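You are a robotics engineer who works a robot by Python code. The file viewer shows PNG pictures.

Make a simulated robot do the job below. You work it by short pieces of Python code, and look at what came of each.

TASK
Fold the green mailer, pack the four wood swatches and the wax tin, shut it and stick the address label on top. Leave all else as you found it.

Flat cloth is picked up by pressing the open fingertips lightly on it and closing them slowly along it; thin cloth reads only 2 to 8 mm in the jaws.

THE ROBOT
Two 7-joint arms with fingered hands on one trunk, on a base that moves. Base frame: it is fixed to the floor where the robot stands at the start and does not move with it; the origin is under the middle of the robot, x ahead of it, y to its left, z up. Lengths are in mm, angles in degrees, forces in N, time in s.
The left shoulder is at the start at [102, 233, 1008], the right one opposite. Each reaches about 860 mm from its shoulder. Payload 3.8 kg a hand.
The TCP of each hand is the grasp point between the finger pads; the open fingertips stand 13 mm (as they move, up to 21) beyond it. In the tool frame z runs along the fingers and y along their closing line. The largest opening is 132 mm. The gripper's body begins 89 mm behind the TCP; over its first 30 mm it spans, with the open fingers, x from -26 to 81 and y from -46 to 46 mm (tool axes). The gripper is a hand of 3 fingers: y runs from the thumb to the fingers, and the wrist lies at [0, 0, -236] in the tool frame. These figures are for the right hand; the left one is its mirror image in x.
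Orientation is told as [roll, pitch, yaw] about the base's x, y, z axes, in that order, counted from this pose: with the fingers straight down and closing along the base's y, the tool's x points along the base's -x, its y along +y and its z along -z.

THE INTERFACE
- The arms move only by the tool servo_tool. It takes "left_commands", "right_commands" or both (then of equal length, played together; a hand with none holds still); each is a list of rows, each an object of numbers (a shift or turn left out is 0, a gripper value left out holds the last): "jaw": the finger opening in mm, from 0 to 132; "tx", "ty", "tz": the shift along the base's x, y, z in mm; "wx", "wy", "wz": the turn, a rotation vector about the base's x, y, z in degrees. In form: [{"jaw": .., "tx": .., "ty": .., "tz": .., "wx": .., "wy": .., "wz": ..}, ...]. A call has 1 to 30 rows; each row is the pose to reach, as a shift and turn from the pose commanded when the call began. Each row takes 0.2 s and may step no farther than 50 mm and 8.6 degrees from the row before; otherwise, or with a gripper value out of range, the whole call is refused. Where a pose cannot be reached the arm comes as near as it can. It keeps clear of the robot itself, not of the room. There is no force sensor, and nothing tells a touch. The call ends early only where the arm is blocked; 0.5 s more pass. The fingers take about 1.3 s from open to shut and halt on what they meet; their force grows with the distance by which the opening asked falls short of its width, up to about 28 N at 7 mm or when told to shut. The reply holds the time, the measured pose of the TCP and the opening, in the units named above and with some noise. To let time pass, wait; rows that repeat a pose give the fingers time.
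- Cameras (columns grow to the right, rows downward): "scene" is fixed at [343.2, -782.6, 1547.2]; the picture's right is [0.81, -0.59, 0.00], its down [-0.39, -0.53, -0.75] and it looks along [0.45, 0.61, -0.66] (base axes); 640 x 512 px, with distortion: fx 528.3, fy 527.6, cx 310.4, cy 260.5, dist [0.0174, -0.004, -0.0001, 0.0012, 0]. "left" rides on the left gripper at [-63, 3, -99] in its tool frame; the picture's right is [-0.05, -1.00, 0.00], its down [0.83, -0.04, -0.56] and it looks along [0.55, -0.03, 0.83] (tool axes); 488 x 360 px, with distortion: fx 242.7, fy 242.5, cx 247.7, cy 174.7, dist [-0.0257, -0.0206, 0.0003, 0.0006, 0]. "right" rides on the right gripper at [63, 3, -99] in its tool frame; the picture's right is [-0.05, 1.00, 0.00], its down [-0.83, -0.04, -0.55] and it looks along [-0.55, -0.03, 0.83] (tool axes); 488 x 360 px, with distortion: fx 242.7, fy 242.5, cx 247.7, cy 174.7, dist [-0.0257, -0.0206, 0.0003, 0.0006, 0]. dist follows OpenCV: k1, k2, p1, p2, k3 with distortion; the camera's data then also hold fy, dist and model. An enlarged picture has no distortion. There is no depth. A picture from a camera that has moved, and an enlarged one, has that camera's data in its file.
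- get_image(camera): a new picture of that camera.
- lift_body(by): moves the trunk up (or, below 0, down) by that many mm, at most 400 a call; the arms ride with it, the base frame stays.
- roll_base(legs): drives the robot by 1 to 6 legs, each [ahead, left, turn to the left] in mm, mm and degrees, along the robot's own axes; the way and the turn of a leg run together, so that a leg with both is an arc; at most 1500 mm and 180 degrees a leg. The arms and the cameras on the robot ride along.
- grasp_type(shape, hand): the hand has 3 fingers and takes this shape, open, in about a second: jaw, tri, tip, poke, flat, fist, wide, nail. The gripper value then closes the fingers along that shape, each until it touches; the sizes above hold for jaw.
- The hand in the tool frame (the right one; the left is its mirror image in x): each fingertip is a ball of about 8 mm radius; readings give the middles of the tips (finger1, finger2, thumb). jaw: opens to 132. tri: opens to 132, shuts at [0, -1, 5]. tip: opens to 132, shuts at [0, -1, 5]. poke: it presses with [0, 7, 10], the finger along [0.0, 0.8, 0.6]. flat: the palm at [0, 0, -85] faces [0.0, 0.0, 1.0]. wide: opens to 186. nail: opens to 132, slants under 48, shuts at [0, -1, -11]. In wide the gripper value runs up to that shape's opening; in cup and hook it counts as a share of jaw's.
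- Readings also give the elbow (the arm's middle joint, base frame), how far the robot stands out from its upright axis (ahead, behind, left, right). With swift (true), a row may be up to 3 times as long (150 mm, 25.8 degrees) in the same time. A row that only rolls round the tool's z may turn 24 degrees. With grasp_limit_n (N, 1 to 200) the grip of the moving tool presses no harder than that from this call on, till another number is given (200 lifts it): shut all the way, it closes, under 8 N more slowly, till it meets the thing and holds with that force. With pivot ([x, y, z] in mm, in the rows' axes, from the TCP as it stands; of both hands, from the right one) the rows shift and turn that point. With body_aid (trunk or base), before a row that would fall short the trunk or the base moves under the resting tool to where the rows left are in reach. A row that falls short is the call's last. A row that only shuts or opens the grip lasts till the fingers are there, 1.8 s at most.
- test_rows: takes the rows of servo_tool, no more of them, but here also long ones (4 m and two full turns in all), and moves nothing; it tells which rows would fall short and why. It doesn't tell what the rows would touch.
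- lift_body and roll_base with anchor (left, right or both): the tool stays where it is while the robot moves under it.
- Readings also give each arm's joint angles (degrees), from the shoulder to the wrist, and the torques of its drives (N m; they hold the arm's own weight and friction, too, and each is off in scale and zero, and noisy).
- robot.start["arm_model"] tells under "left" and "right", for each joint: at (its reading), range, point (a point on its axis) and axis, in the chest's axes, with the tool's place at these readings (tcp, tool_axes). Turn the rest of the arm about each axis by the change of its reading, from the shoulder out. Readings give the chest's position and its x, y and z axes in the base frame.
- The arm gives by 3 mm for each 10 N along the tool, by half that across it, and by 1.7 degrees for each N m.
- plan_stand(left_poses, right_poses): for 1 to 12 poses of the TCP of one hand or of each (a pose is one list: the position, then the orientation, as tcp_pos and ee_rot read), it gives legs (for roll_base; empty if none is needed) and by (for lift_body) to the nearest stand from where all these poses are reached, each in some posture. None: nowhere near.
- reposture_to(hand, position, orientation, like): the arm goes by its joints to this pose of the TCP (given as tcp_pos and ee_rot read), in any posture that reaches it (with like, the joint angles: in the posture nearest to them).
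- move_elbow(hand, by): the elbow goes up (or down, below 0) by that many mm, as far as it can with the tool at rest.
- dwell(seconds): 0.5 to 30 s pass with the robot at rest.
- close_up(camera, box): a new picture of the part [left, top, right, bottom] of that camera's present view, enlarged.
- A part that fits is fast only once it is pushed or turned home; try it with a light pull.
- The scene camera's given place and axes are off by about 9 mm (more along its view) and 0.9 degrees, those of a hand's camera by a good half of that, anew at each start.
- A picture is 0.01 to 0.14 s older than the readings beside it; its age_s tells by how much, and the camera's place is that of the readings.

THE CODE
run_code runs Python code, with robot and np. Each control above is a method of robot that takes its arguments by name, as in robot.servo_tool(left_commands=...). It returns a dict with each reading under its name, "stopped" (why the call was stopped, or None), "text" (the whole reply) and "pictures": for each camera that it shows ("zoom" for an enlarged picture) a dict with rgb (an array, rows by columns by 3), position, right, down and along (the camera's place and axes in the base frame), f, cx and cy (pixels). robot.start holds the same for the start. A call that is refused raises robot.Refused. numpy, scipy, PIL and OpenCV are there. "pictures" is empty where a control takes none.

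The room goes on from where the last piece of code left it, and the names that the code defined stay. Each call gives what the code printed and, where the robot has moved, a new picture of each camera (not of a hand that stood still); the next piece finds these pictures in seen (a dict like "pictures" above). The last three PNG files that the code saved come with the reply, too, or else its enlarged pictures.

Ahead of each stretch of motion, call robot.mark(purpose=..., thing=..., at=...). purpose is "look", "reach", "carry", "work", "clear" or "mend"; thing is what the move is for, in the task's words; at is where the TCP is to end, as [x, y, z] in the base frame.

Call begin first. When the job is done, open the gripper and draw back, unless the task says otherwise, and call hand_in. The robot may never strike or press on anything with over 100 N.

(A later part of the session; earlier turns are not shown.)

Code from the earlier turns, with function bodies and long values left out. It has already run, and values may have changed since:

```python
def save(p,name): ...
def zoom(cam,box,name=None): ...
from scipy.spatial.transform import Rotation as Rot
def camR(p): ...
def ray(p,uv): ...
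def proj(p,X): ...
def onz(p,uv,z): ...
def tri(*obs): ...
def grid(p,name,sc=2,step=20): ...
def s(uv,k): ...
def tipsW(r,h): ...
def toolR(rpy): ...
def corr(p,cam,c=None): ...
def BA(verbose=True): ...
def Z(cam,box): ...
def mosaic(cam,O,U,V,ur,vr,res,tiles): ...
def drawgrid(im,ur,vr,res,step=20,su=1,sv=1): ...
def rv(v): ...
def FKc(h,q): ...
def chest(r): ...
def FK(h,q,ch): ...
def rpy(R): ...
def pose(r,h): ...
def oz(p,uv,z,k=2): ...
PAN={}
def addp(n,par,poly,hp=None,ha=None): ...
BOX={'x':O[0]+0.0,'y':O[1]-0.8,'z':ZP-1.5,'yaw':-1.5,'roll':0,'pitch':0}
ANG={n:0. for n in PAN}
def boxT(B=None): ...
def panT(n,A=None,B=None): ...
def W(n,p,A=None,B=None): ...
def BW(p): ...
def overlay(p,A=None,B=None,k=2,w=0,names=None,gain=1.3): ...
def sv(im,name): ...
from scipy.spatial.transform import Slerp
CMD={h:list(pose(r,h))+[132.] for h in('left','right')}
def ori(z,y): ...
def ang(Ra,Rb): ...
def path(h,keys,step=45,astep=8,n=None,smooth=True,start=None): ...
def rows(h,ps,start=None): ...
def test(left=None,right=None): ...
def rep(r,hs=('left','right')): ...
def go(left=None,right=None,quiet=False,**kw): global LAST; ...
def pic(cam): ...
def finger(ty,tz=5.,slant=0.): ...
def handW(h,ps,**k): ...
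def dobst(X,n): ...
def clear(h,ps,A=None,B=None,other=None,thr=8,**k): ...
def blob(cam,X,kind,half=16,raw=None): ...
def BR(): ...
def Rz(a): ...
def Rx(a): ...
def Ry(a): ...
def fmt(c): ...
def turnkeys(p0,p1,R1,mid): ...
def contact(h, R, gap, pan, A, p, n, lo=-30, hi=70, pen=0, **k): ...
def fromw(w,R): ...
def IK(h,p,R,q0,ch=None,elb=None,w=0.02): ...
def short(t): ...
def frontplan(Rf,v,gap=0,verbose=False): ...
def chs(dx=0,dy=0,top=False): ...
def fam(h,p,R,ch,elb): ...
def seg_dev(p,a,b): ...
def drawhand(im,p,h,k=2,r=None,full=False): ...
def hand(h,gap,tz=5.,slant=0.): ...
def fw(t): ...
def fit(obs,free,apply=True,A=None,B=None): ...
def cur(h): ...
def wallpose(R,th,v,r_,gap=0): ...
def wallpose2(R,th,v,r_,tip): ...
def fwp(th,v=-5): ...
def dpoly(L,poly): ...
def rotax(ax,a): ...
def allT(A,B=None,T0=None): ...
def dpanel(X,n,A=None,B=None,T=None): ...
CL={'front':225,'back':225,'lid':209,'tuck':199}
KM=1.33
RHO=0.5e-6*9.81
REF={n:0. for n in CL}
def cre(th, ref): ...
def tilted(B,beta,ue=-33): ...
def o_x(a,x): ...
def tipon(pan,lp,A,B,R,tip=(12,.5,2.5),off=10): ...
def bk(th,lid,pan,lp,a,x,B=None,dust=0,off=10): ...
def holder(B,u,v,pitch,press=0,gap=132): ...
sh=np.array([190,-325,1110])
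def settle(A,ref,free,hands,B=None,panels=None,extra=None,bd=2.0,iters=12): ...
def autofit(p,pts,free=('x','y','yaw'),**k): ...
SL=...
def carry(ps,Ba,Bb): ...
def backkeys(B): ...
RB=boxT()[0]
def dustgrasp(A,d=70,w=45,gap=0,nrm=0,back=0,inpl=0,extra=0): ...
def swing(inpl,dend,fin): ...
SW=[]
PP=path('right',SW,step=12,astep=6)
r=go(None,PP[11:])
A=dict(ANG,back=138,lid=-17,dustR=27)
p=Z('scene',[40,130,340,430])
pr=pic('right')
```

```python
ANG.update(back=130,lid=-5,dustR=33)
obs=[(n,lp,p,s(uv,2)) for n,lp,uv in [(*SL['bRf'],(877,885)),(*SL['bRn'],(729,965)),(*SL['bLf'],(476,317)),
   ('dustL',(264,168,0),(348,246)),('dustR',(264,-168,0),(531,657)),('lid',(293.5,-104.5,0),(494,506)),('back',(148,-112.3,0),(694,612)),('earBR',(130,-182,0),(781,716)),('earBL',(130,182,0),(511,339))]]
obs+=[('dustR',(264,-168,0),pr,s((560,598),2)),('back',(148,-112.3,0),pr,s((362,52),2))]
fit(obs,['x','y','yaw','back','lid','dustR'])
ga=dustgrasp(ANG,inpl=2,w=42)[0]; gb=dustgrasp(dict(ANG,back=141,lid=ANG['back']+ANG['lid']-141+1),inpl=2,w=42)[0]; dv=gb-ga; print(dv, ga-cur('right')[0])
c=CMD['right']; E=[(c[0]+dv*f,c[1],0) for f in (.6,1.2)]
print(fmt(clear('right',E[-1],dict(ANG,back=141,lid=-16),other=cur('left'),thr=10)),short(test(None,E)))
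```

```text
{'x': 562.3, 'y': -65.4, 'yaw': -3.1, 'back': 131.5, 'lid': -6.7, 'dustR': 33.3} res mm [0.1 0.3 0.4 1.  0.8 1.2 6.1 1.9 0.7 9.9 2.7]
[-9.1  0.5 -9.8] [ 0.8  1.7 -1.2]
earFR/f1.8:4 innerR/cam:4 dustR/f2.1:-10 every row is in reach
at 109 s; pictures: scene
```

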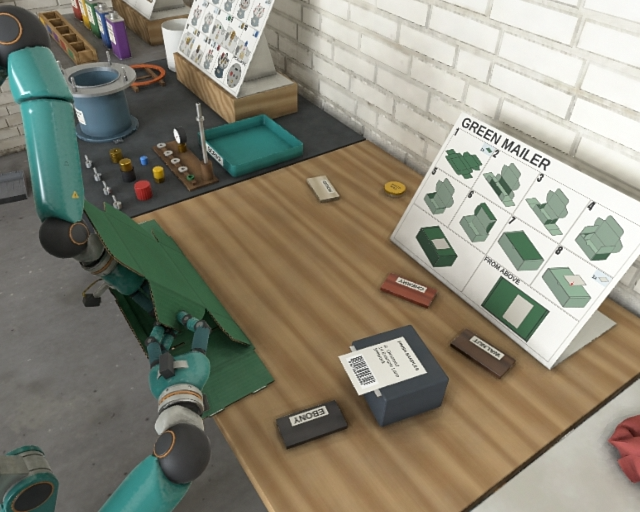

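```python
r=go(None,E+[E[-1]]*3)
p=Z('scene',[40,130,340,430]); sv(overlay(p,dict(ANG,back=140,lid=-15,dustR=36)),'a.png')
RT=[PP[-1],PP[-3],PP[-5]]
for th,l in ((88,2),(70,0)):
    A=dict(ANG,back=th,lid=l,dustR=32); RT.append((dustgrasp(A,inpl=2,w=42)[0],dustgrasp(dict(A,dustR=26),inpl=6,w=42)[1],0))
RT=path('right',RT,step=20); print(short(test(None,RT)))
r=go(None,RT)
p=Z('scene',[40,130,340,430]); sv(overlay(p,dict(ANG,back=70,lid=0,dustR=32)),'b.png')
```

```text
NOTE ["right joints allow a turn about the tool's z of: [360.0, 0.0]"]
right tcp [ 510.  -204.   890.8] err [1.  3.9 6.9] aerr [ 0.7 -1.4  0.1] gap 0.0 tips [[12.6, 4.2, 4.0], [-12.8, 8.1, 5.4], [-0.1, -8.3, 2.6]] 
    q [11.0, 19.4, 10.6, 128.1, 96.0, -62.1, -170.2] tau [-3.55, 6.36, 3.59, -0.19, -1.92, -1.06, 0.19] elbow [132.4, -442.7, 785.5]
t 110.5 stopped None chest [142.9, -88.8, 1101.3]
every row is in reach
NOTE ["right joints allow a turn about the tool's z of: [280.0, -60.0]"]
right tcp [ 655.7 -212.9  944.6] err [-0.6 -0.4  0.8] aerr [-0.   0.1 -0. ] gap 0.5 tips [[12.0, 6.8, 3.3], [-12.8, 5.3, 4.7], [-0.1, -8.3, 2.6]] 
    q [41.4, 34.9, 6.0, 110.9, 86.8, -65.6, -109.4] tau [11.33, 6.97, 4.02, 5.02, 0.75, 1.32, -0.01] elbow [313.9, -490.6, 846.9]
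t 112.7 stopped None chest [142.7, -90.5, 1101.7]
at 113 s; pictures: scene, right, a.png, b.png
```

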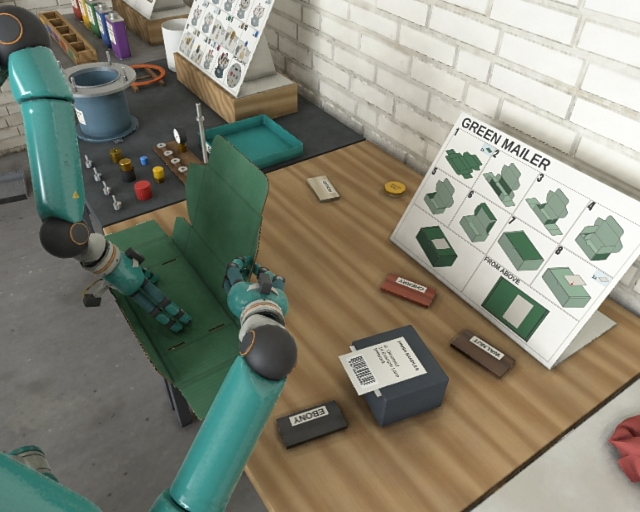

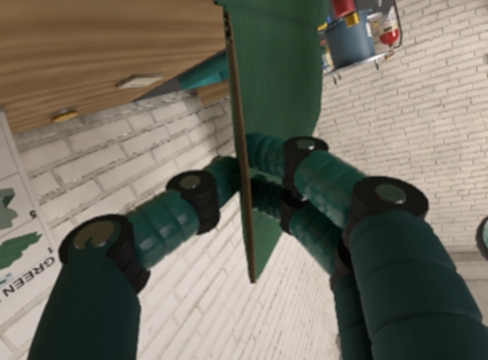

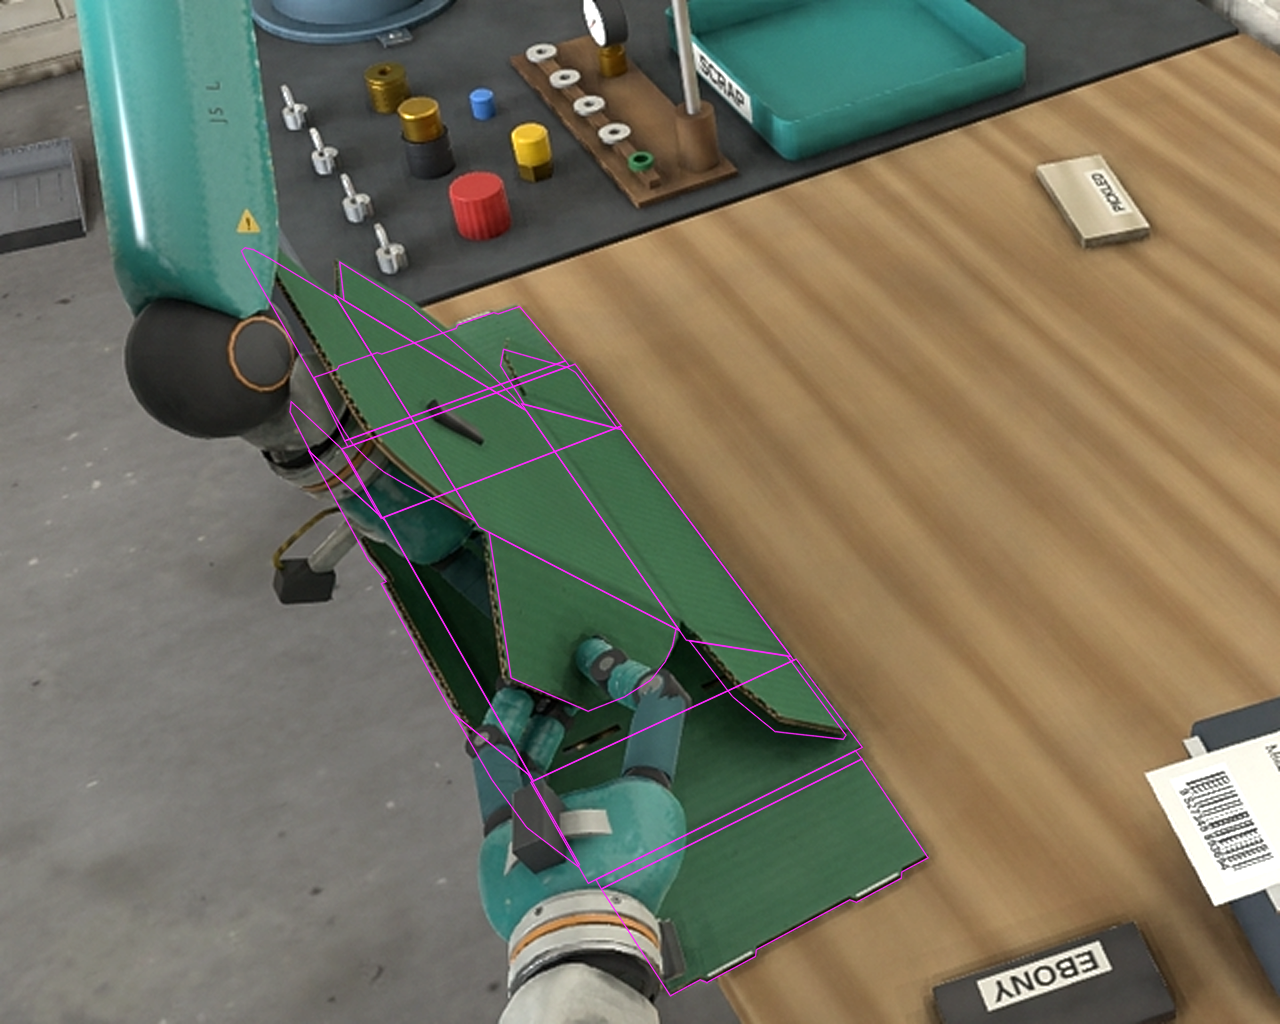

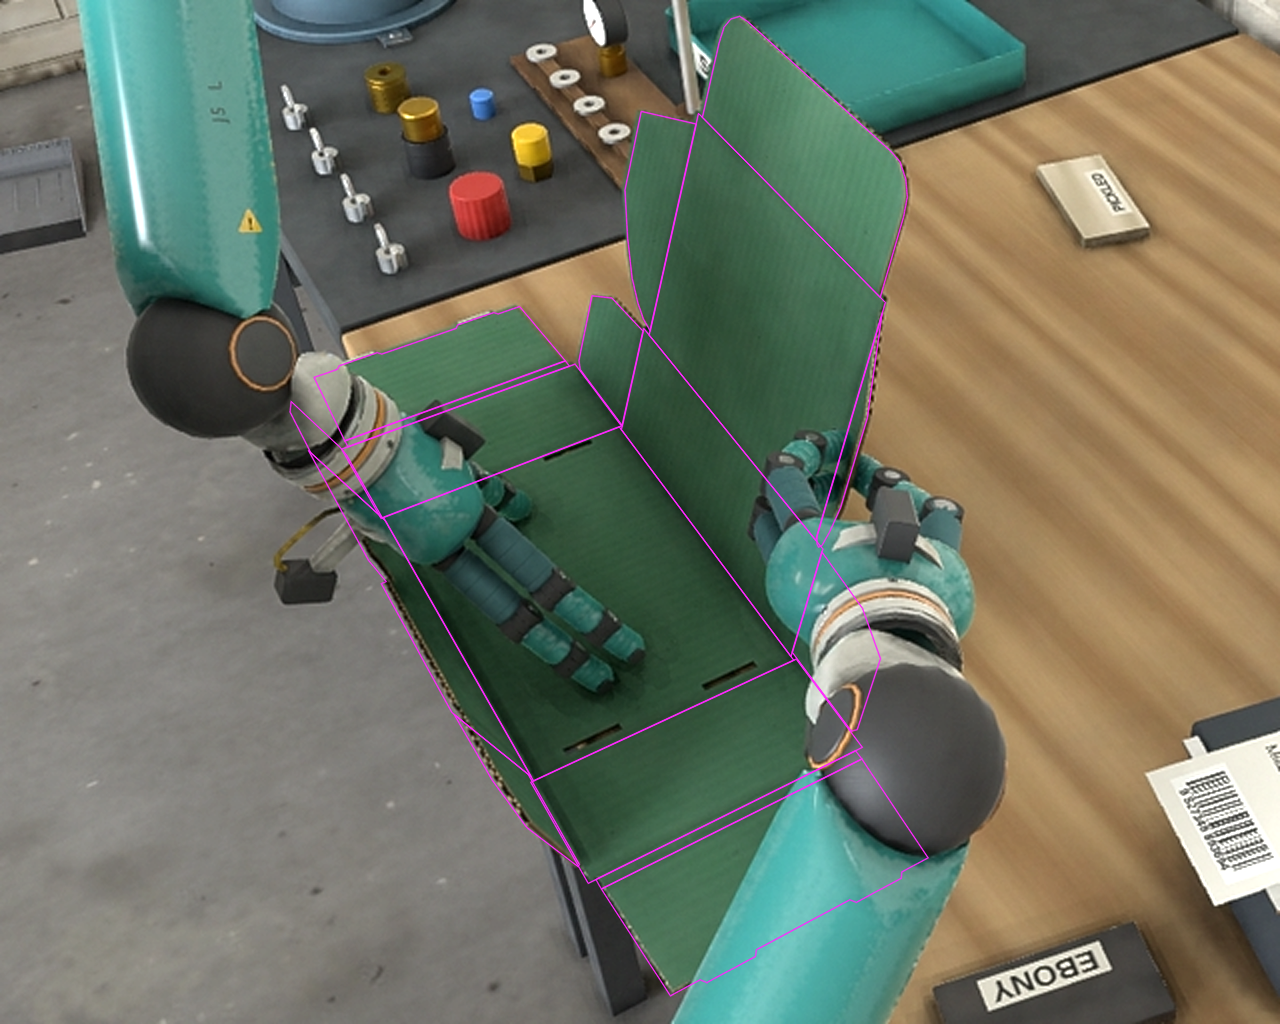

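```python
print(BOX,ANG,REF)
for k,v in PAN.items(): print(k,v)
print({h:(np.round(CMD[h][0],1),np.round(rpy(CMD[h][1]),1),CMD[h][2]) for h in CMD})
```

```text
{'x': np.float64(562.2893539417921), 'y': np.float64(-65.43509714454578), 'z': 800.9, 'yaw': np.float64(-3.0505922936284846), 'roll': 0, 'pitch': 0} {'base': 0.0, 'front': np.float64(68.26252279946574), 'back': np.float64(131.53687631590748), 'lid': np.float64(-6.676747365037949), 'tuck': 0.0, 'earFL': 0, 'earBL': 0.0, 'sideL': 0.0, 'stripL': 0.0, 'innerL': 0.0, 'dustL': 0.0, 'earFR': 0, 'earBR': 0.0, 'sideR': 0.0, 'stripR': 0.0, 'innerR': 0.0, 'dustR': np.float64(33.28025961819888)} {'front': 77.0, 'back': 0.0, 'lid': 0.0, 'tuck': 0.0, 'earFL': 0.0, 'earBL': 0.0, 'sideL': 0.0, 'stripL': 0.0, 'innerL': 0.0, 'dustL': 0.0, 'earFR': 0.0, 'earBR': 0.0, 'sideR': 0.0, 'stripR': 0.0, 'innerR': 0.0, 'dustR': 0.0}
base (None, array([[ -74.5, -115.5,    0. ],
       [  74.5, -115.5,    0. ],
       [  74.5,  115.5,    0. ],
       [ -74.5,  115.5,    0. ]]), None, None)
front ('base', array([[ -74.5, -112.3,    0. ],
       [ -74.5,  112.3,    0. ],
       [-148. ,  112.3,    0. ],
       [-148. ,   10. ,    0. ],
       [-138. ,    0. ,    0. ],
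       [-148. ,  -10. ,    0. ],
       [-148. , -112.3,    0. ]]), array([-74.5,   0. ,   0. ]), array([0., 1., 0.]))
back ('base', array([[  74.5, -112.3,    0. ],
       [  74.5,  112.3,    0. ],
       [ 148. ,  112.3,    0. ],
       [ 148. , -112.3,    0. ]]), array([74.5,  0. ,  0. ]), array([ 0., -1.,  0.]))
lid ('back', array([[ 148. , -104.5,    0. ],
       [ 148. ,  104.5,    0. ],
       [ 293.5,  104.5,    0. ],
       [ 293.5, -104.5,    0. ]]), array([148.,   0.,   0.]), array([ 0., -1.,  0.]))
tuck ('lid', array([[293.5, -99.5,   0. ],
       [293.5,  99.5,   0. ],
       [338. ,  99.5,   0. ],
       [348. ,  98. ,   0. ],
       [355. ,  93. ,   0. ],
       [360. ,  85. ,   0. ],
       [361. ,  76. ,   0. ],
       [361. , -76. ,   0. ],
       [360. , -85. ,   0. ],
       [355. , -93. ,   0. ],
       [348. , -98. ,   0. ],
       [338. , -99.5,   0. ]]), array([293.5,   0. ,   0. ]), array([ 0., -1.,  0.]))
earFL ('front', array([[ -77.5,  112.3,    0. ],
       [ -77.5,  178. ,    0. ],
       [ -82. ,  182. ,    0. ],
       [-130. ,  182. ,    0. ],
       [-143. ,  157. ,    0. ],
       [-146. ,  112.3,    0. ]]), array([  0. , 112.3,   0. ]), array([1., 0., 0.]))
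earBL ('back', array([[ 77.5, 112.3,   0. ],
       [ 77.5, 178. ,   0. ],
       [ 82. , 182. ,   0. ],
       [130. , 182. ,   0. ],
       [143. , 157. ,   0. ],
       [146. , 112.3,   0. ]]), array([  0. , 112.3,   0. ]), array([1., 0., 0.]))
sideL ('base', array([[-76. , 115.5,   0. ],
       [ 76. , 115.5,   0. ],
       [ 76. , 188.5,   0. ],
       [-76. , 188.5,   0. ]]), array([  0. , 115.5,   0. ]), array([1., 0., 0.]))
stripL ('sideL', array([[-72. , 188.5,   0. ],
       [ 72. , 188.5,   0. ],
       [ 72. , 195. ,   0. ],
       [-72. , 195. ,   0. ]]), array([  0. , 188.5,   0. ]), array([1., 0., 0.]))
innerL ('stripL', array([[-72. , 195. ,   0. ],
       [ 72. , 195. ,   0. ],
       [ 69. , 266.3,   0. ],
       [ 54. , 266.3,   0. ],
       [ 52. , 269.3,   0. ],
       [ 27. , 269.3,   0. ],
       [ 25. , 266.3,   0. ],
       [-25. , 266.3,   0. ],
       [-27. , 269.3,   0. ],
       [-52. , 269.3,   0. ],
       [-54. , 266.3,   0. ],
       [-69. , 266.3,   0. ]]), array([  0., 195.,   0.]), array([1., 0., 0.]))
dustL ('lid', array([[151. , 104.5,   0. ],
       [153. , 115. ,   0. ],
       [158. , 125. ,   0. ],
       [168. , 138. ,   0. ],
       [187. , 153. ,   0. ],
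       [212. , 168. ,   0. ],
       [264. , 168. ,   0. ],
       [287. , 104.5,   0. ]]), array([  0. , 104.5,   0. ]), array([1., 0., 0.]))
earFR ('front', array([[ -77.5, -112.3,    0. ],
       [ -77.5, -178. ,    0. ],
       [ -82. , -182. ,    0. ],
       [-130. , -182. ,    0. ],
       [-143. , -157. ,    0. ],
       [-146. , -112.3,    0. ]]), array([   0. , -112.3,    0. ]), array([-1.,  0.,  0.]))
earBR ('back', array([[  77.5, -112.3,    0. ],
       [  77.5, -178. ,    0. ],
       [  82. , -182. ,    0. ],
       [ 130. , -182. ,    0. ],
       [ 143. , -157. ,    0. ],
       [ 146. , -112.3,    0. ]]), array([   0. , -112.3,    0. ]), array([-1.,  0.,  0.]))
sideR ('base', array([[ -76. , -115.5,    0. ],
       [  76. , -115.5,    0. ],
       [  76. , -188.5,    0. ],
       [ -76. , -188.5,    0. ]]), array([   0. , -115.5,    0. ]), array([-1.,  0.,  0.]))
stripR ('sideR', array([[ -72. , -188.5,    0. ],
       [  72. , -188.5,    0. ],
       [  72. , -195. ,    0. ],
       [ -72. , -195. ,    0. ]]), array([   0. , -188.5,    0. ]), array([-1.,  0.,  0.]))
innerR ('stripR', array([[ -72. , -195. ,    0. ],
       [  72. , -195. ,    0. ],
       [  69. , -266.3,    0. ],
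       [  54. , -266.3,    0. ],
       [  52. , -269.3,    0. ],
       [  27. , -269.3,    0. ],
       [  25. , -266.3,    0. ],
       [ -25. , -266.3,    0. ],
       [ -27. , -269.3,    0. ],
       [ -52. , -269.3,    0. ],
       [ -54. , -266.3,    0. ],
       [ -69. , -266.3,    0. ]]), array([   0., -195.,    0.]), array([-1.,  0.,  0.]))
dustR ('lid', array([[ 151. , -104.5,    0. ],
       [ 153. , -115. ,    0. ],
       [ 158. , -125. ,    0. ],
       [ 168. , -138. ,    0. ],
       [ 187. , -153. ,    0. ],
       [ 212. , -168. ,    0. ],
       [ 264. , -168. ,    0. ],
       [ 287. , -104.5,    0. ]]), array([   0. , -104.5,    0. ]), array([-1.,  0.,  0.]))
{'left': (array([549. , -66.9, 810. ]), array([  3.2,  31. , 177.3]), 132), 'right': (array([ 656.3, -212.5,  943.8]), array([ 51.2, -66.8,  10.7]), 0.0)}
at 113 s; pictures: none, as the robot has not moved
```

```python
ANG.update(back=70.,lid=0.,dustR=34.,front=68.)
p=Z('scene',[150,150,450,390])
sv(overlay(p,ANG,BOX,k=2),'a.png')
pl=pic('left'); sv(overlay(pl,ANG,BOX,k=2),'b.png')
pr=pic('right'); sv(overlay(pr,ANG,BOX,k=2),'c.png')
```

```text
at 113 s; pictures: a.png, b.png, c.png
```

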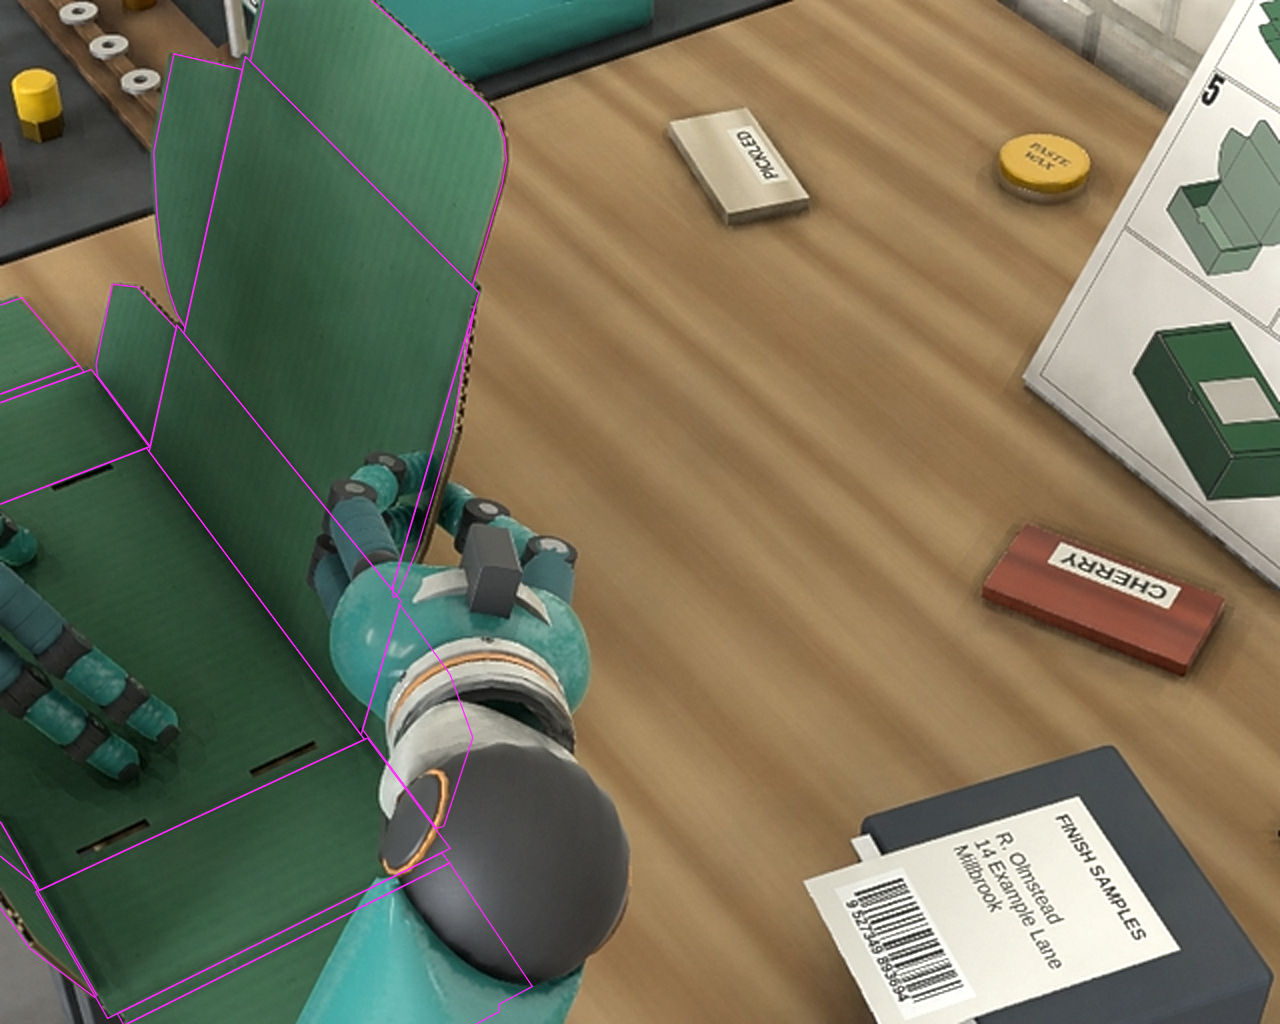

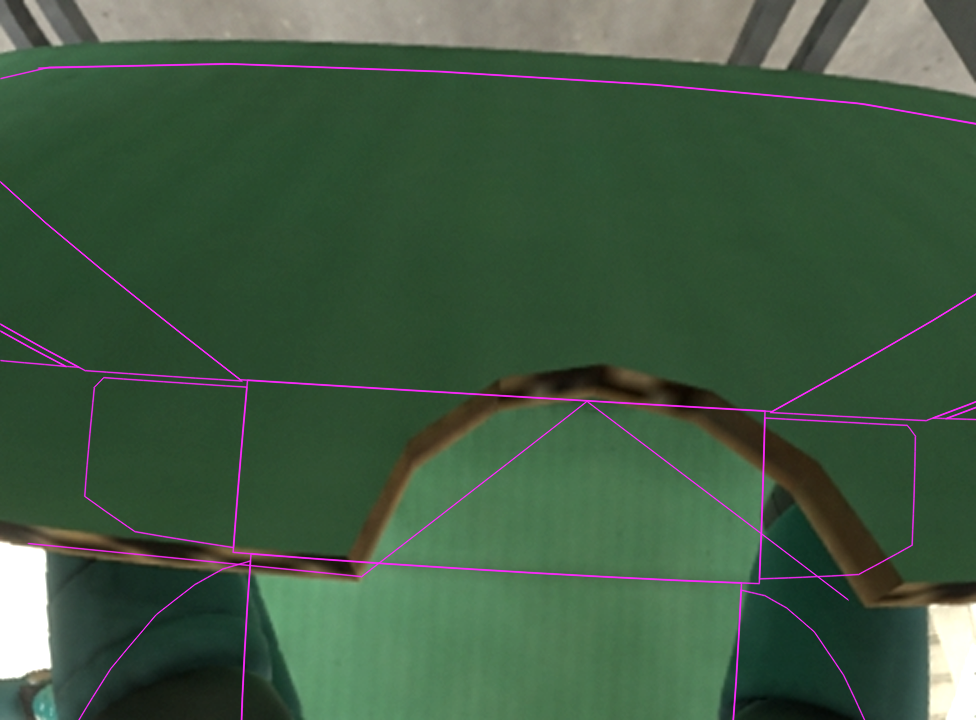

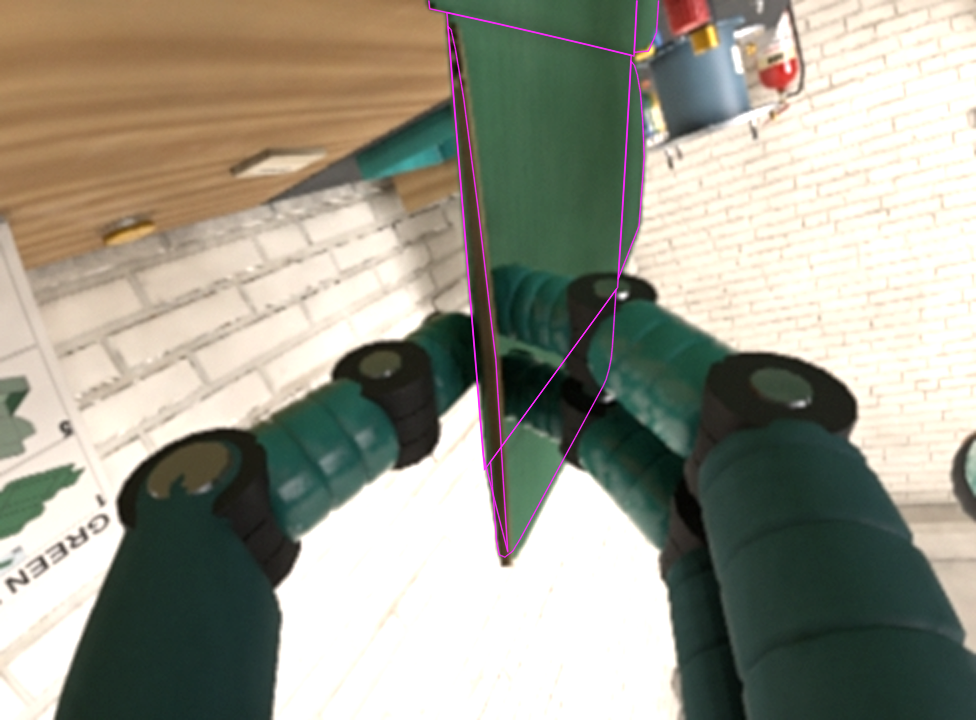

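```python
def earpt(n,d,w,A,nz=0):
    su=-1 if n[3]=='F' else 1; sg=1 if n[4]=='L' else -1
    return W(n,[su*(74.5+d),sg*(112.3+w),nz],A)
def sideR_(h,pitch,yaw=0,roll=0):
    # hand pointing inward (toward the box's middle), pitched down, thumb below/outside; yaw>0: pointing more away from the robot
    sg=1 if h=='left' else -1
    Rb=boxT()[0]
    z=np.array([0,-sg*np.cos(np.radians(pitch)),-np.sin(np.radians(pitch))]); y=np.array([0,-sg*np.sin(np.radians(pitch)),np.cos(np.radians(pitch))])
    R=Rz(sg*yaw)@ori(z,y)
    return Rb@rv(R[:,2]*roll*-sg)@R
def earpush(h,n,a,R,A,d=34,w=50,pen=0):
    A=dict(A); A[n]=a
    nrm=-panT(n,A)[0][:,2]
    p,nm=contact(h,R,0,n,A,earpt(n,d,w,A),nrm,pen=pen)
    return (p,R,0.),nm,A
def toB(p,B=None):
    R,t=boxT(B); return (np.array(p)-t)@R
HL=holder(BOX,8,35,0,press=7,gap=70)
print(np.round(HL[0],1),np.round(rpy(HL[1]),1),clear('left',HL,dict(ANG,front=90,back=90),thr=25))
for n,yaws in(('earBR',[-15,-10,-5,0,5,10]),('earFR',[25,20,15,10,5,0])):
    for a,yw,w in zip([0,30,60,90,115,138],yaws,[48,48,48,48,48,48]):
        ps,nm,A=earpush('right',n,a,sideR_('right',42,yw),ANG,w=w)
        print(n,a,np.round(toB(ps[0]),1),nm,fmt(clear('right',ps,A,other=HL,thr=14)))
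```

```text
[572.1 -30.9 807.8] [  0.7   0.  176.9] [('base', 'thtip', -8.5), ('lid', 'backbox', 23.0), ('tuck', 'wrist', 21.0), ('table', 'thtip', -5.6)]
earBR 0 [ 113.4 -160.3   22. ] f1.5 earBR/f1.5:-0 table/thtip:13
earBR 30 [  79.4 -163.6   34.4] f1tip earBR/f1tip:-0
earBR 60 [  54.6 -150.2   43.4] f1tip earBR/f1tip:-0
earBR 90 [  41.  -124.3   48.4] f1tip earBR/f1tip:-0
earBR 115 [  38.9 -106.5   49.1] f2tip earBR/f2tip:-0
earBR 138 [ 43.  -89.   47.6] f2tip earBR/f2tip:-0
earFR 0 [-112.3 -160.3   21.4] f2.5 earFR/f2.5:-0
earFR 30 [ -79.4 -162.9   34.7] f2tip earFR/f2tip:-0
earFR 60 [ -55.4 -148.9   44.4] f2tip earFR/f2tip:-0
earFR 90 [ -42.7 -126.3   49.5] f1tip earFR/f1tip:-0
earFR 115 [ -40.  -107.9   50.6] f1tip earFR/f1tip:-0
earFR 138 [-43.7 -90.   49.1] f1tip earFR/f1tip:-0
at 113 s; pictures: none, as the robot has not moved
```

```python
p0,R0r,_=CMD['right']
Rb0=sideR_('right',42,-15)
keysR=[(p0-R0r[:,2]*8,R0r,30),(p0-R0r[:,2]*48,R0r,34),(BW([135,-215,80]),Rb0,10)]
PR=path('right',keysR,step=35)
pl,Rl,_=CMD['left']
mid=Slerp([0,1],Rot.from_matrix([Rl,HL[1]]))
keysL=[(pl+[0,0,22],mid(.15).as_matrix(),125),(HL[0]+[0,0,22],HL[1],70),(HL[0]+[0,0,8],HL[1],70),HL]
PL=path('left',keysL,step=20,n=len(PR))
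print(len(PR))
for a,b in zip(PL,PR):
    print(np.round(toB(a[0])),round(a[2]),fmt(clear('left',a,thr=10)),'|',np.round(toB(b[0])),round(b[2]),fmt(clear('right',b,other=a,thr=10)))
print(short(test(PL,PR)))
```

```text
11
[-13.  -2.  22.] 129 base/thtip:5 front/cam:9 table/thtip:8 | [ 100. -147.  144.] 24 dustR/f1.2:5
[-13.  -2.  31.] 126  | [  87. -174.  152.] 33 
[-12.  -1.  31.] 118  | [  84. -189.  155.] 32 
[-9.  5. 31.] 110  | [  85. -197.  154.] 30 
[-5. 12. 31.] 102  | [  86. -202.  151.] 27 
[-0. 21. 30.] 93  | [  89. -207.  147.] 24 
[ 4. 28. 30.] 85  | [  93. -211.  141.] 21 
[ 7. 33. 29.] 77  | [  99. -213.  131.] 18 
[ 8. 35. 28.] 70  | [ 108. -215.  118.] 16 
[ 8. 35. 17.] 70 base/thtip:2 table/thtip:5 | [ 120. -215.  101.] 13 
[ 8. 35.  7.] 70 base/thtip:-8 table/thtip:-6 | [ 135. -215.   80.] 10 
every row is in reach
at 113 s; pictures: scene
```

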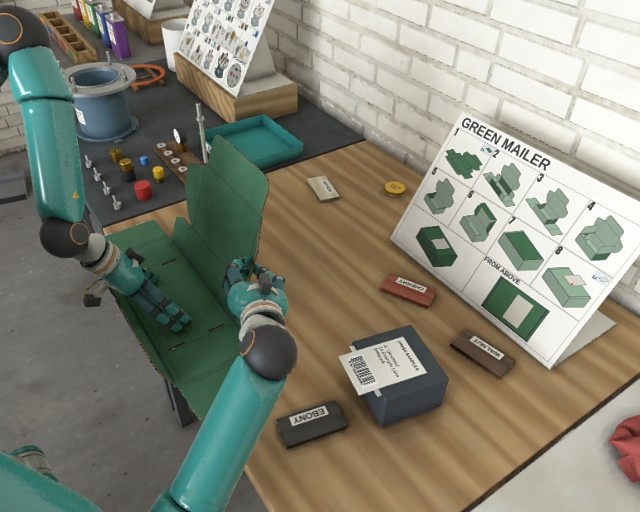

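```python
robot.mark(purpose='reach',thing='back right ear of the green mailer (left hand holds the base)',at=[float(x) for x in PR[-1][0]])
PR2=[(p0,R0r,24)]+PR; PL2=[tuple(CMD['left'])]+PL
r=go(PL2,PR2)
p=Z('scene',[70,120,370,420]); sv(overlay(p,ANG,BOX,k=2),'a.png')
pr=pic('right'); sv(overlay(pr,ANG,BOX,k=2),'c.png')
```

```text
NOTE ["left joints allow a turn about the tool's z of: [160.0, -210.0]", "right joints allow a turn about the tool's z of: [250.0, -90.0]"]
left tcp [571.7 -31.8 816.2] err [-0.4 -0.9  8.4] aerr [ 0.2 -0.   0.2] gap 61.1 tips [[-11.7, 37.4, 3.6], [12.5, 34.9, 3.9], [1.2, -41.8, 3.6]] 
    q [136.2, 42.1, -121.7, 105.0, 110.8, -49.2, -18.0] tau [8.44, -0.98, 2.09, 0.01, 0.04, 1.13, 0.05] elbow [488.7, 185.1, 1237.4]
right tcp [ 686.7 -286.5  881.6] err [1.  0.8 0.7] aerr [-0.1 -0.1  0.4] gap 10.1 tips [[13.0, 11.5, 4.5], [-11.8, 10.8, 3.4], [-0.5, -11.2, 3.1]] 
    q [71.7, 46.4, -13.5, 64.6, 97.5, -102.8, -77.5] tau [14.91, 8.9, 4.49, 3.65, 0.54, 0.26, 0.03] elbow [439.7, -492.3, 966.2]
t 116.4 stopped None chest [143.6, -90.1, 1099.5]
at 116 s; pictures: scene, right, left, a.png, c.png
```

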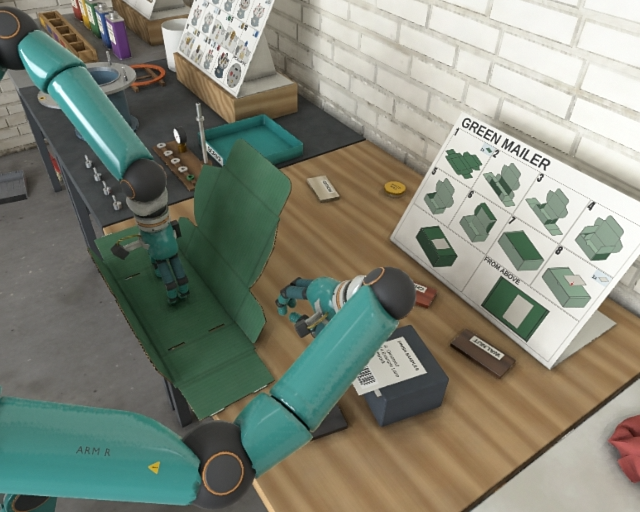

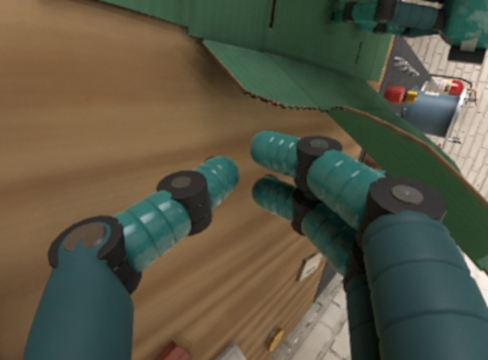

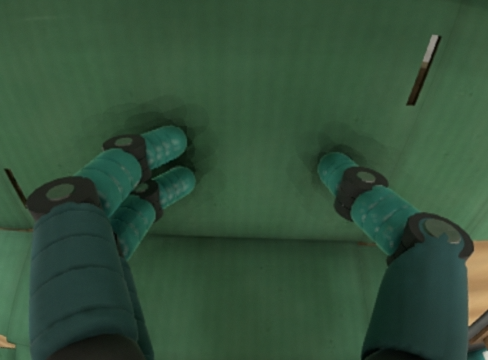

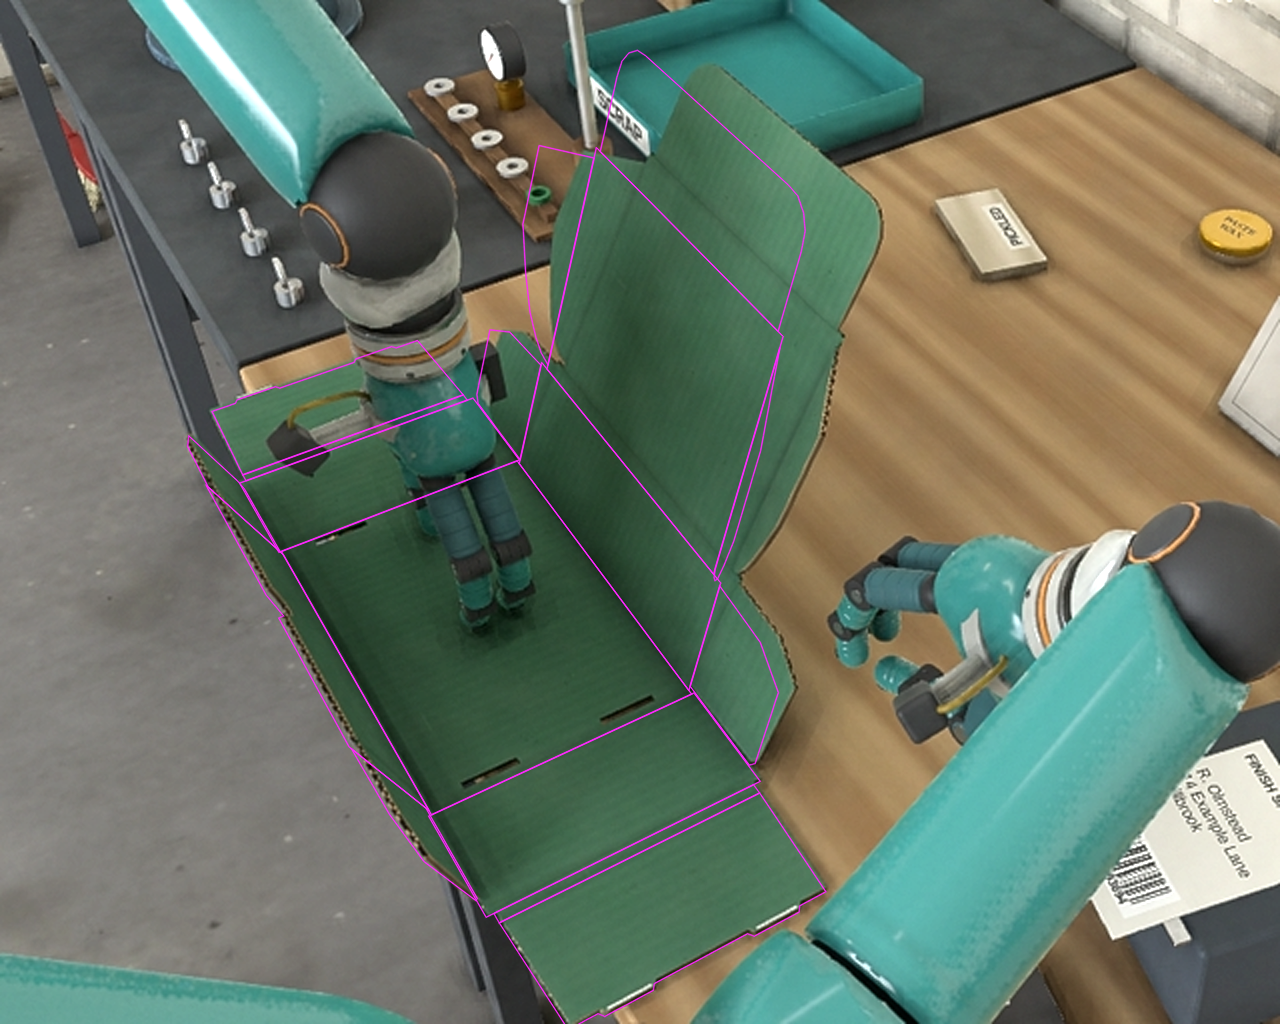

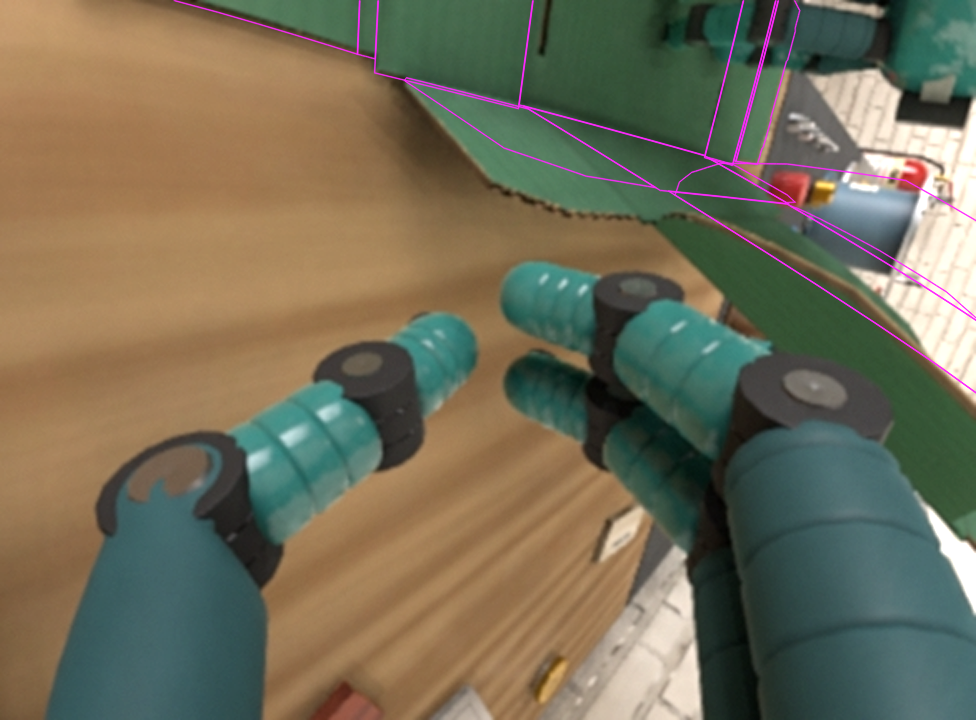

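```python
obs=[('lid',[293.5,-104.5,0],p,s((843,333),2)),('lid',[293.5,104.5,0],p,s((648,160),2)),('back',[148,-112.3,0],p,s((738,574),2)),
('tuck',[[361,-76,0],[361,76,0]],p,s((790,122),2)),('earBR',[130,-182,0],p,s((796,688),2)),('dustR',[264,-168,0],p,s((823,434),2))]
a,b=fit(obs,['back','lid','tuck','dustR'])
sv(overlay(p,ANG,BOX,k=2),'a.png'); sv(overlay(pr,ANG,BOX,k=2),'c.png')
print(KM,CL,RHO)
```

```text
{'back': 60.7, 'lid': -0.6, 'tuck': -6.4, 'dustR': 32.4} res mm [3.  4.3 3.9 0.  2.3 3.2]
1.33 {'front': 225, 'back': 225, 'lid': 209, 'tuck': 199, 'earFL': 68, 'earBL': 68, 'sideL': 152, 'stripL': 148, 'innerL': 144, 'dustL': 136, 'earFR': 68, 'earBR': 68, 'sideR': 152, 'stripR': 148, 'innerR': 144, 'dustR': 136} 4.905e-06
at 116 s; pictures: a.png, c.png
```

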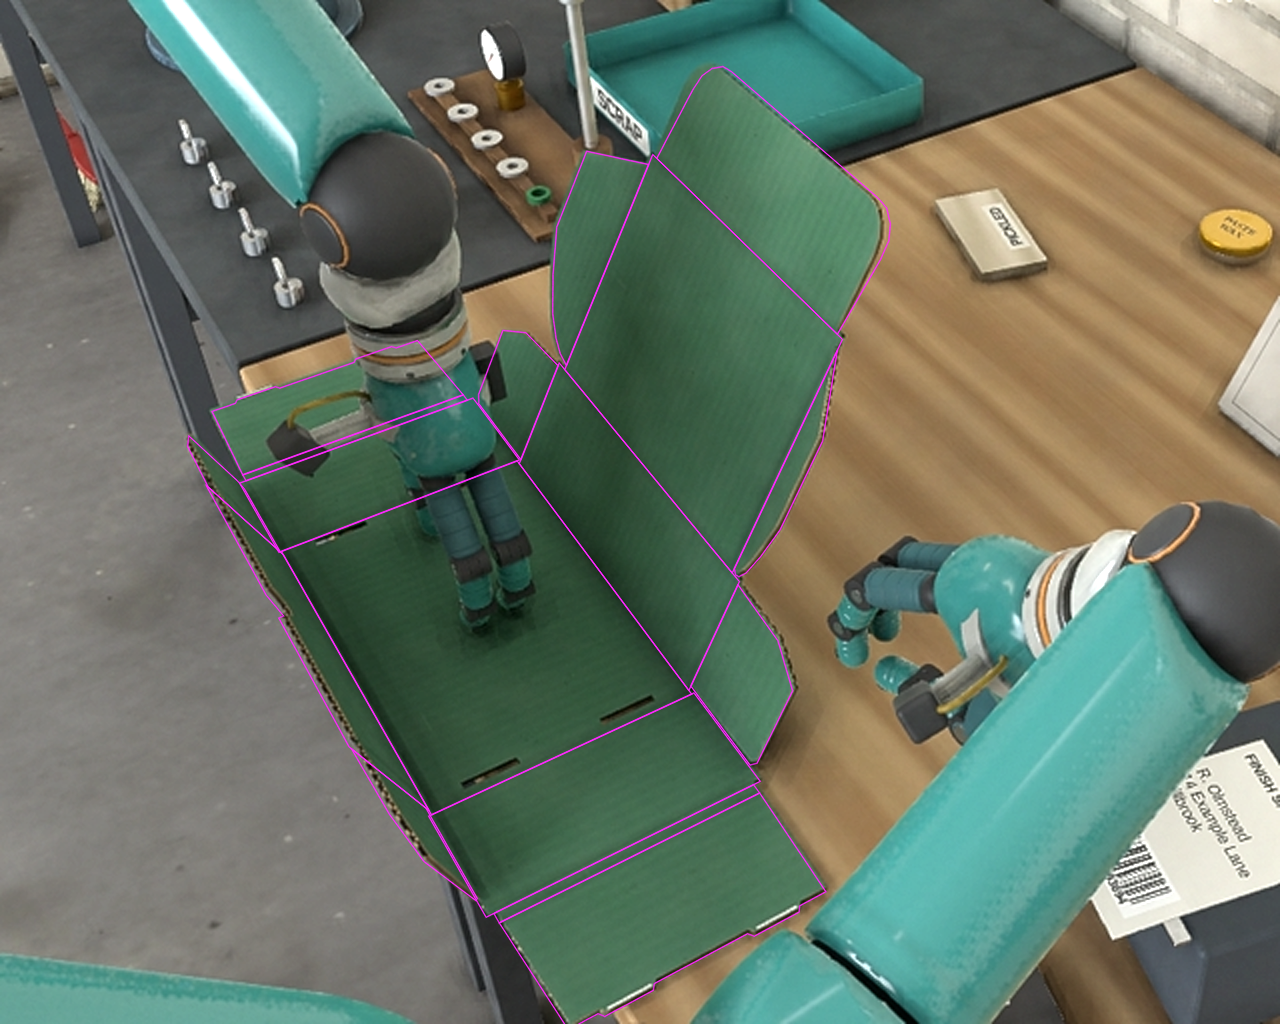

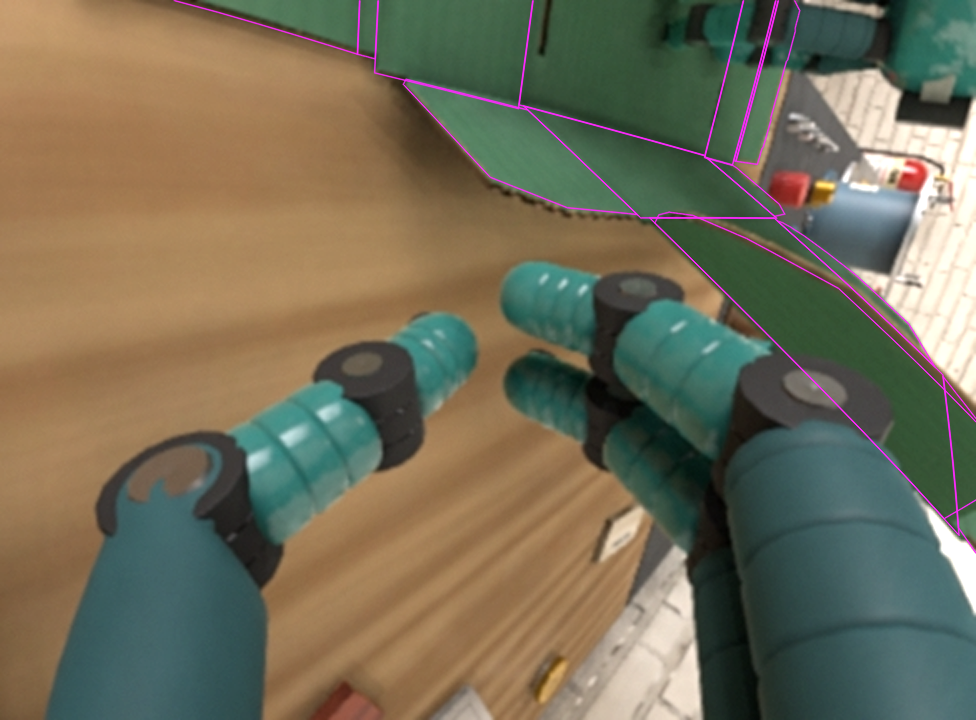

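```python
ANG.update(back=60.5,lid=-2,tuck=-1,dustR=32.5,front=68)
REF.update(front=68.5,back=65.5,dustR=32.5)
def simrun(h,P,A,ref,free,sub=3,panels=None,other=None,show=None,start=None,thr=8,extra=None):
    A=dict(A); ref=dict(ref); prev=tuple(start or CMD[h])
    for i,ps in enumerate(P):
        sl=Slerp([0,1],Rot.from_matrix([prev[1],ps[1]]))
        for t in np.linspace(0,1,sub+1)[1:]:
            q=(prev[0]+(ps[0]-prev[0])*t,sl(t).as_matrix(),prev[2]+(ps[2]-prev[2])*t)
            X,rr,nm=handW(h,q)
            A,ref=settle(A,ref,free,[(X,rr)],panels=panels,bd=4.,extra=extra)
        prev=ps
        print(i,np.round(toB(ps[0])),round(ps[2]),{k:round(A[k]) for k in (show or free)},fmt(clear(h,ps,A,other=other,thr=thr)))
    return A,ref
keys=[]
for a,yw in zip([0,30,60,90,115,140],[-15,-10,-5,0,5,10]):
    ps,nm,A=earpush('right','earBR',a,sideR_('right',42,yw),ANG,d=38,w=48)
    keys.append(ps)
k0=(keys[0][0]+RB@np.array([6,-8,6]),keys[0][1],0.)
PB=path('right',[k0]+keys[1:],step=22)
print(len(PB))
A1,ref1=simrun('right',PB,ANG,REF,['back','lid','earBR','dustR'],other=HL,panels=['back','lid','earBR','dustR'])
print(ref1['earBR'],short(test(None,PB)))
```

```text
10
0 [ 134. -196.   53.] 7 {'back': 63, 'lid': -1, 'earBR': 0, 'dustR': 32} 
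1 [ 132. -181.   34.] 4 {'back': 63, 'lid': -1, 'earBR': 0, 'dustR': 32} disp/body:20
2 [ 129. -171.   24.] 1 {'back': 63, 'lid': -1, 'earBR': 0, 'dustR': 32} earBR/f1.4:8 table/thtip:7
3 [ 122. -167.   24.] 0 {'back': 63, 'lid': -1, 'earBR': 0, 'dustR': 32} earBR/f1.4:2
4 [  97. -166.   32.] 0 {'back': 68, 'lid': -1, 'earBR': 16, 'dustR': 32} earBR/f1.5:-0
5 [  77. -160.   41.] 0 {'back': 68, 'lid': -1, 'earBR': 37, 'dustR': 32} earBR/f1tip:-0
6 [  63. -148.   50.] 0 {'back': 67, 'lid': -1, 'earBR': 60, 'dustR': 32} earBR/f1tip:-0
7 [  53. -129.   56.] 0 {'back': 64, 'lid': -1, 'earBR': 84, 'dustR': 32} earBR/f1tip:-0
8 [  50. -108.   58.] 0 {'back': 57, 'lid': -1, 'earBR': 110, 'dustR': 32} earBR/f2tip:-0
9 [ 54. -87.  55.] 0 {'back': 51, 'lid': -2, 'earBR': 133, 'dustR': 32} earBR/f2tip:-1
67.98603896032805 every row is in reach
at 116 s; pictures: scene
```

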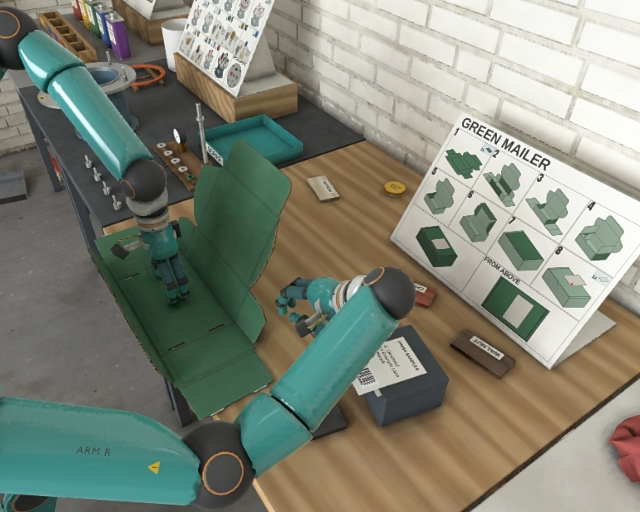

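```python
keys=[]
for a,yw,bk,pt in zip([0,30,60,90,115,138],[-15,-10,-5,0,5,10],[61,66,69,70,70,69],[48,46,44,42,42,42]):
    ps,nm,A=earpush('right','earBR',a,sideR_('right',pt,yw),dict(ANG,back=bk),d=40,w=48)
    keys.append(ps)
k0=(keys[0][0]+RB@np.array([6,-8,8]),keys[0][1],0.)
PB=path('right',[k0]+keys[1:],step=22)
out=[(BW([22,-125,58]),sideR_('right',42,12),0.),(BW([-30,-200,60]),sideR_('right',42,18),0.)]
PB2=path('right',out,step=45,start=PB[-1])
A1,ref1=simrun('right',PB+PB2,ANG,REF,['back','lid','earBR','dustR'],other=HL,panels=['back','lid','earBR','dustR'])
print(ref1['earBR'],short(test(None,PB+PB2)))
```

```text
0 [ 134. -196.   54.] 7 {'back': 63, 'lid': -1, 'earBR': 0, 'dustR': 32} 
1 [ 132. -180.   36.] 4 {'back': 63, 'lid': -1, 'earBR': 0, 'dustR': 32} 
2 [ 130. -170.   27.] 1 {'back': 63, 'lid': -1, 'earBR': 0, 'dustR': 32} 
3 [ 121. -166.   29.] 0 {'back': 63, 'lid': -1, 'earBR': 0, 'dustR': 32} earBR/f1.4:0
4 [  95. -165.   36.] 0 {'back': 68, 'lid': -1, 'earBR': 19, 'dustR': 32} earBR/f1.4:-0
5 [  74. -160.   43.] 0 {'back': 67, 'lid': -1, 'earBR': 40, 'dustR': 32} earBR/f1tip:-0
6 [  57. -149.   50.] 0 {'back': 66, 'lid': -1, 'earBR': 62, 'dustR': 32} earBR/f1tip:-0
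7 [  45. -131.   53.] 0 {'back': 64, 'lid': -1, 'earBR': 83, 'dustR': 32} earBR/f1tip:-0
8 [  41. -110.   55.] 0 {'back': 59, 'lid': -1, 'earBR': 107, 'dustR': 32} earBR/f2tip:-0
9 [ 46. -89.  54.] 0 {'back': 54, 'lid': -2, 'earBR': 129, 'dustR': 32} earBR/f2tip:-0
10 [  21. -126.   58.] 0 {'back': 62, 'lid': -1, 'earBR': 87, 'dustR': 32} earBR/thtip:-0
11 [  -4. -163.   59.] 0 {'back': 63, 'lid': -1, 'earBR': 65, 'dustR': 32} 
12 [ -30. -200.   60.] 0 {'back': 63, 'lid': -1, 'earBR': 65, 'dustR': 32} 
65.37816693132771 every row is in reach
at 116 s; pictures: scene
```

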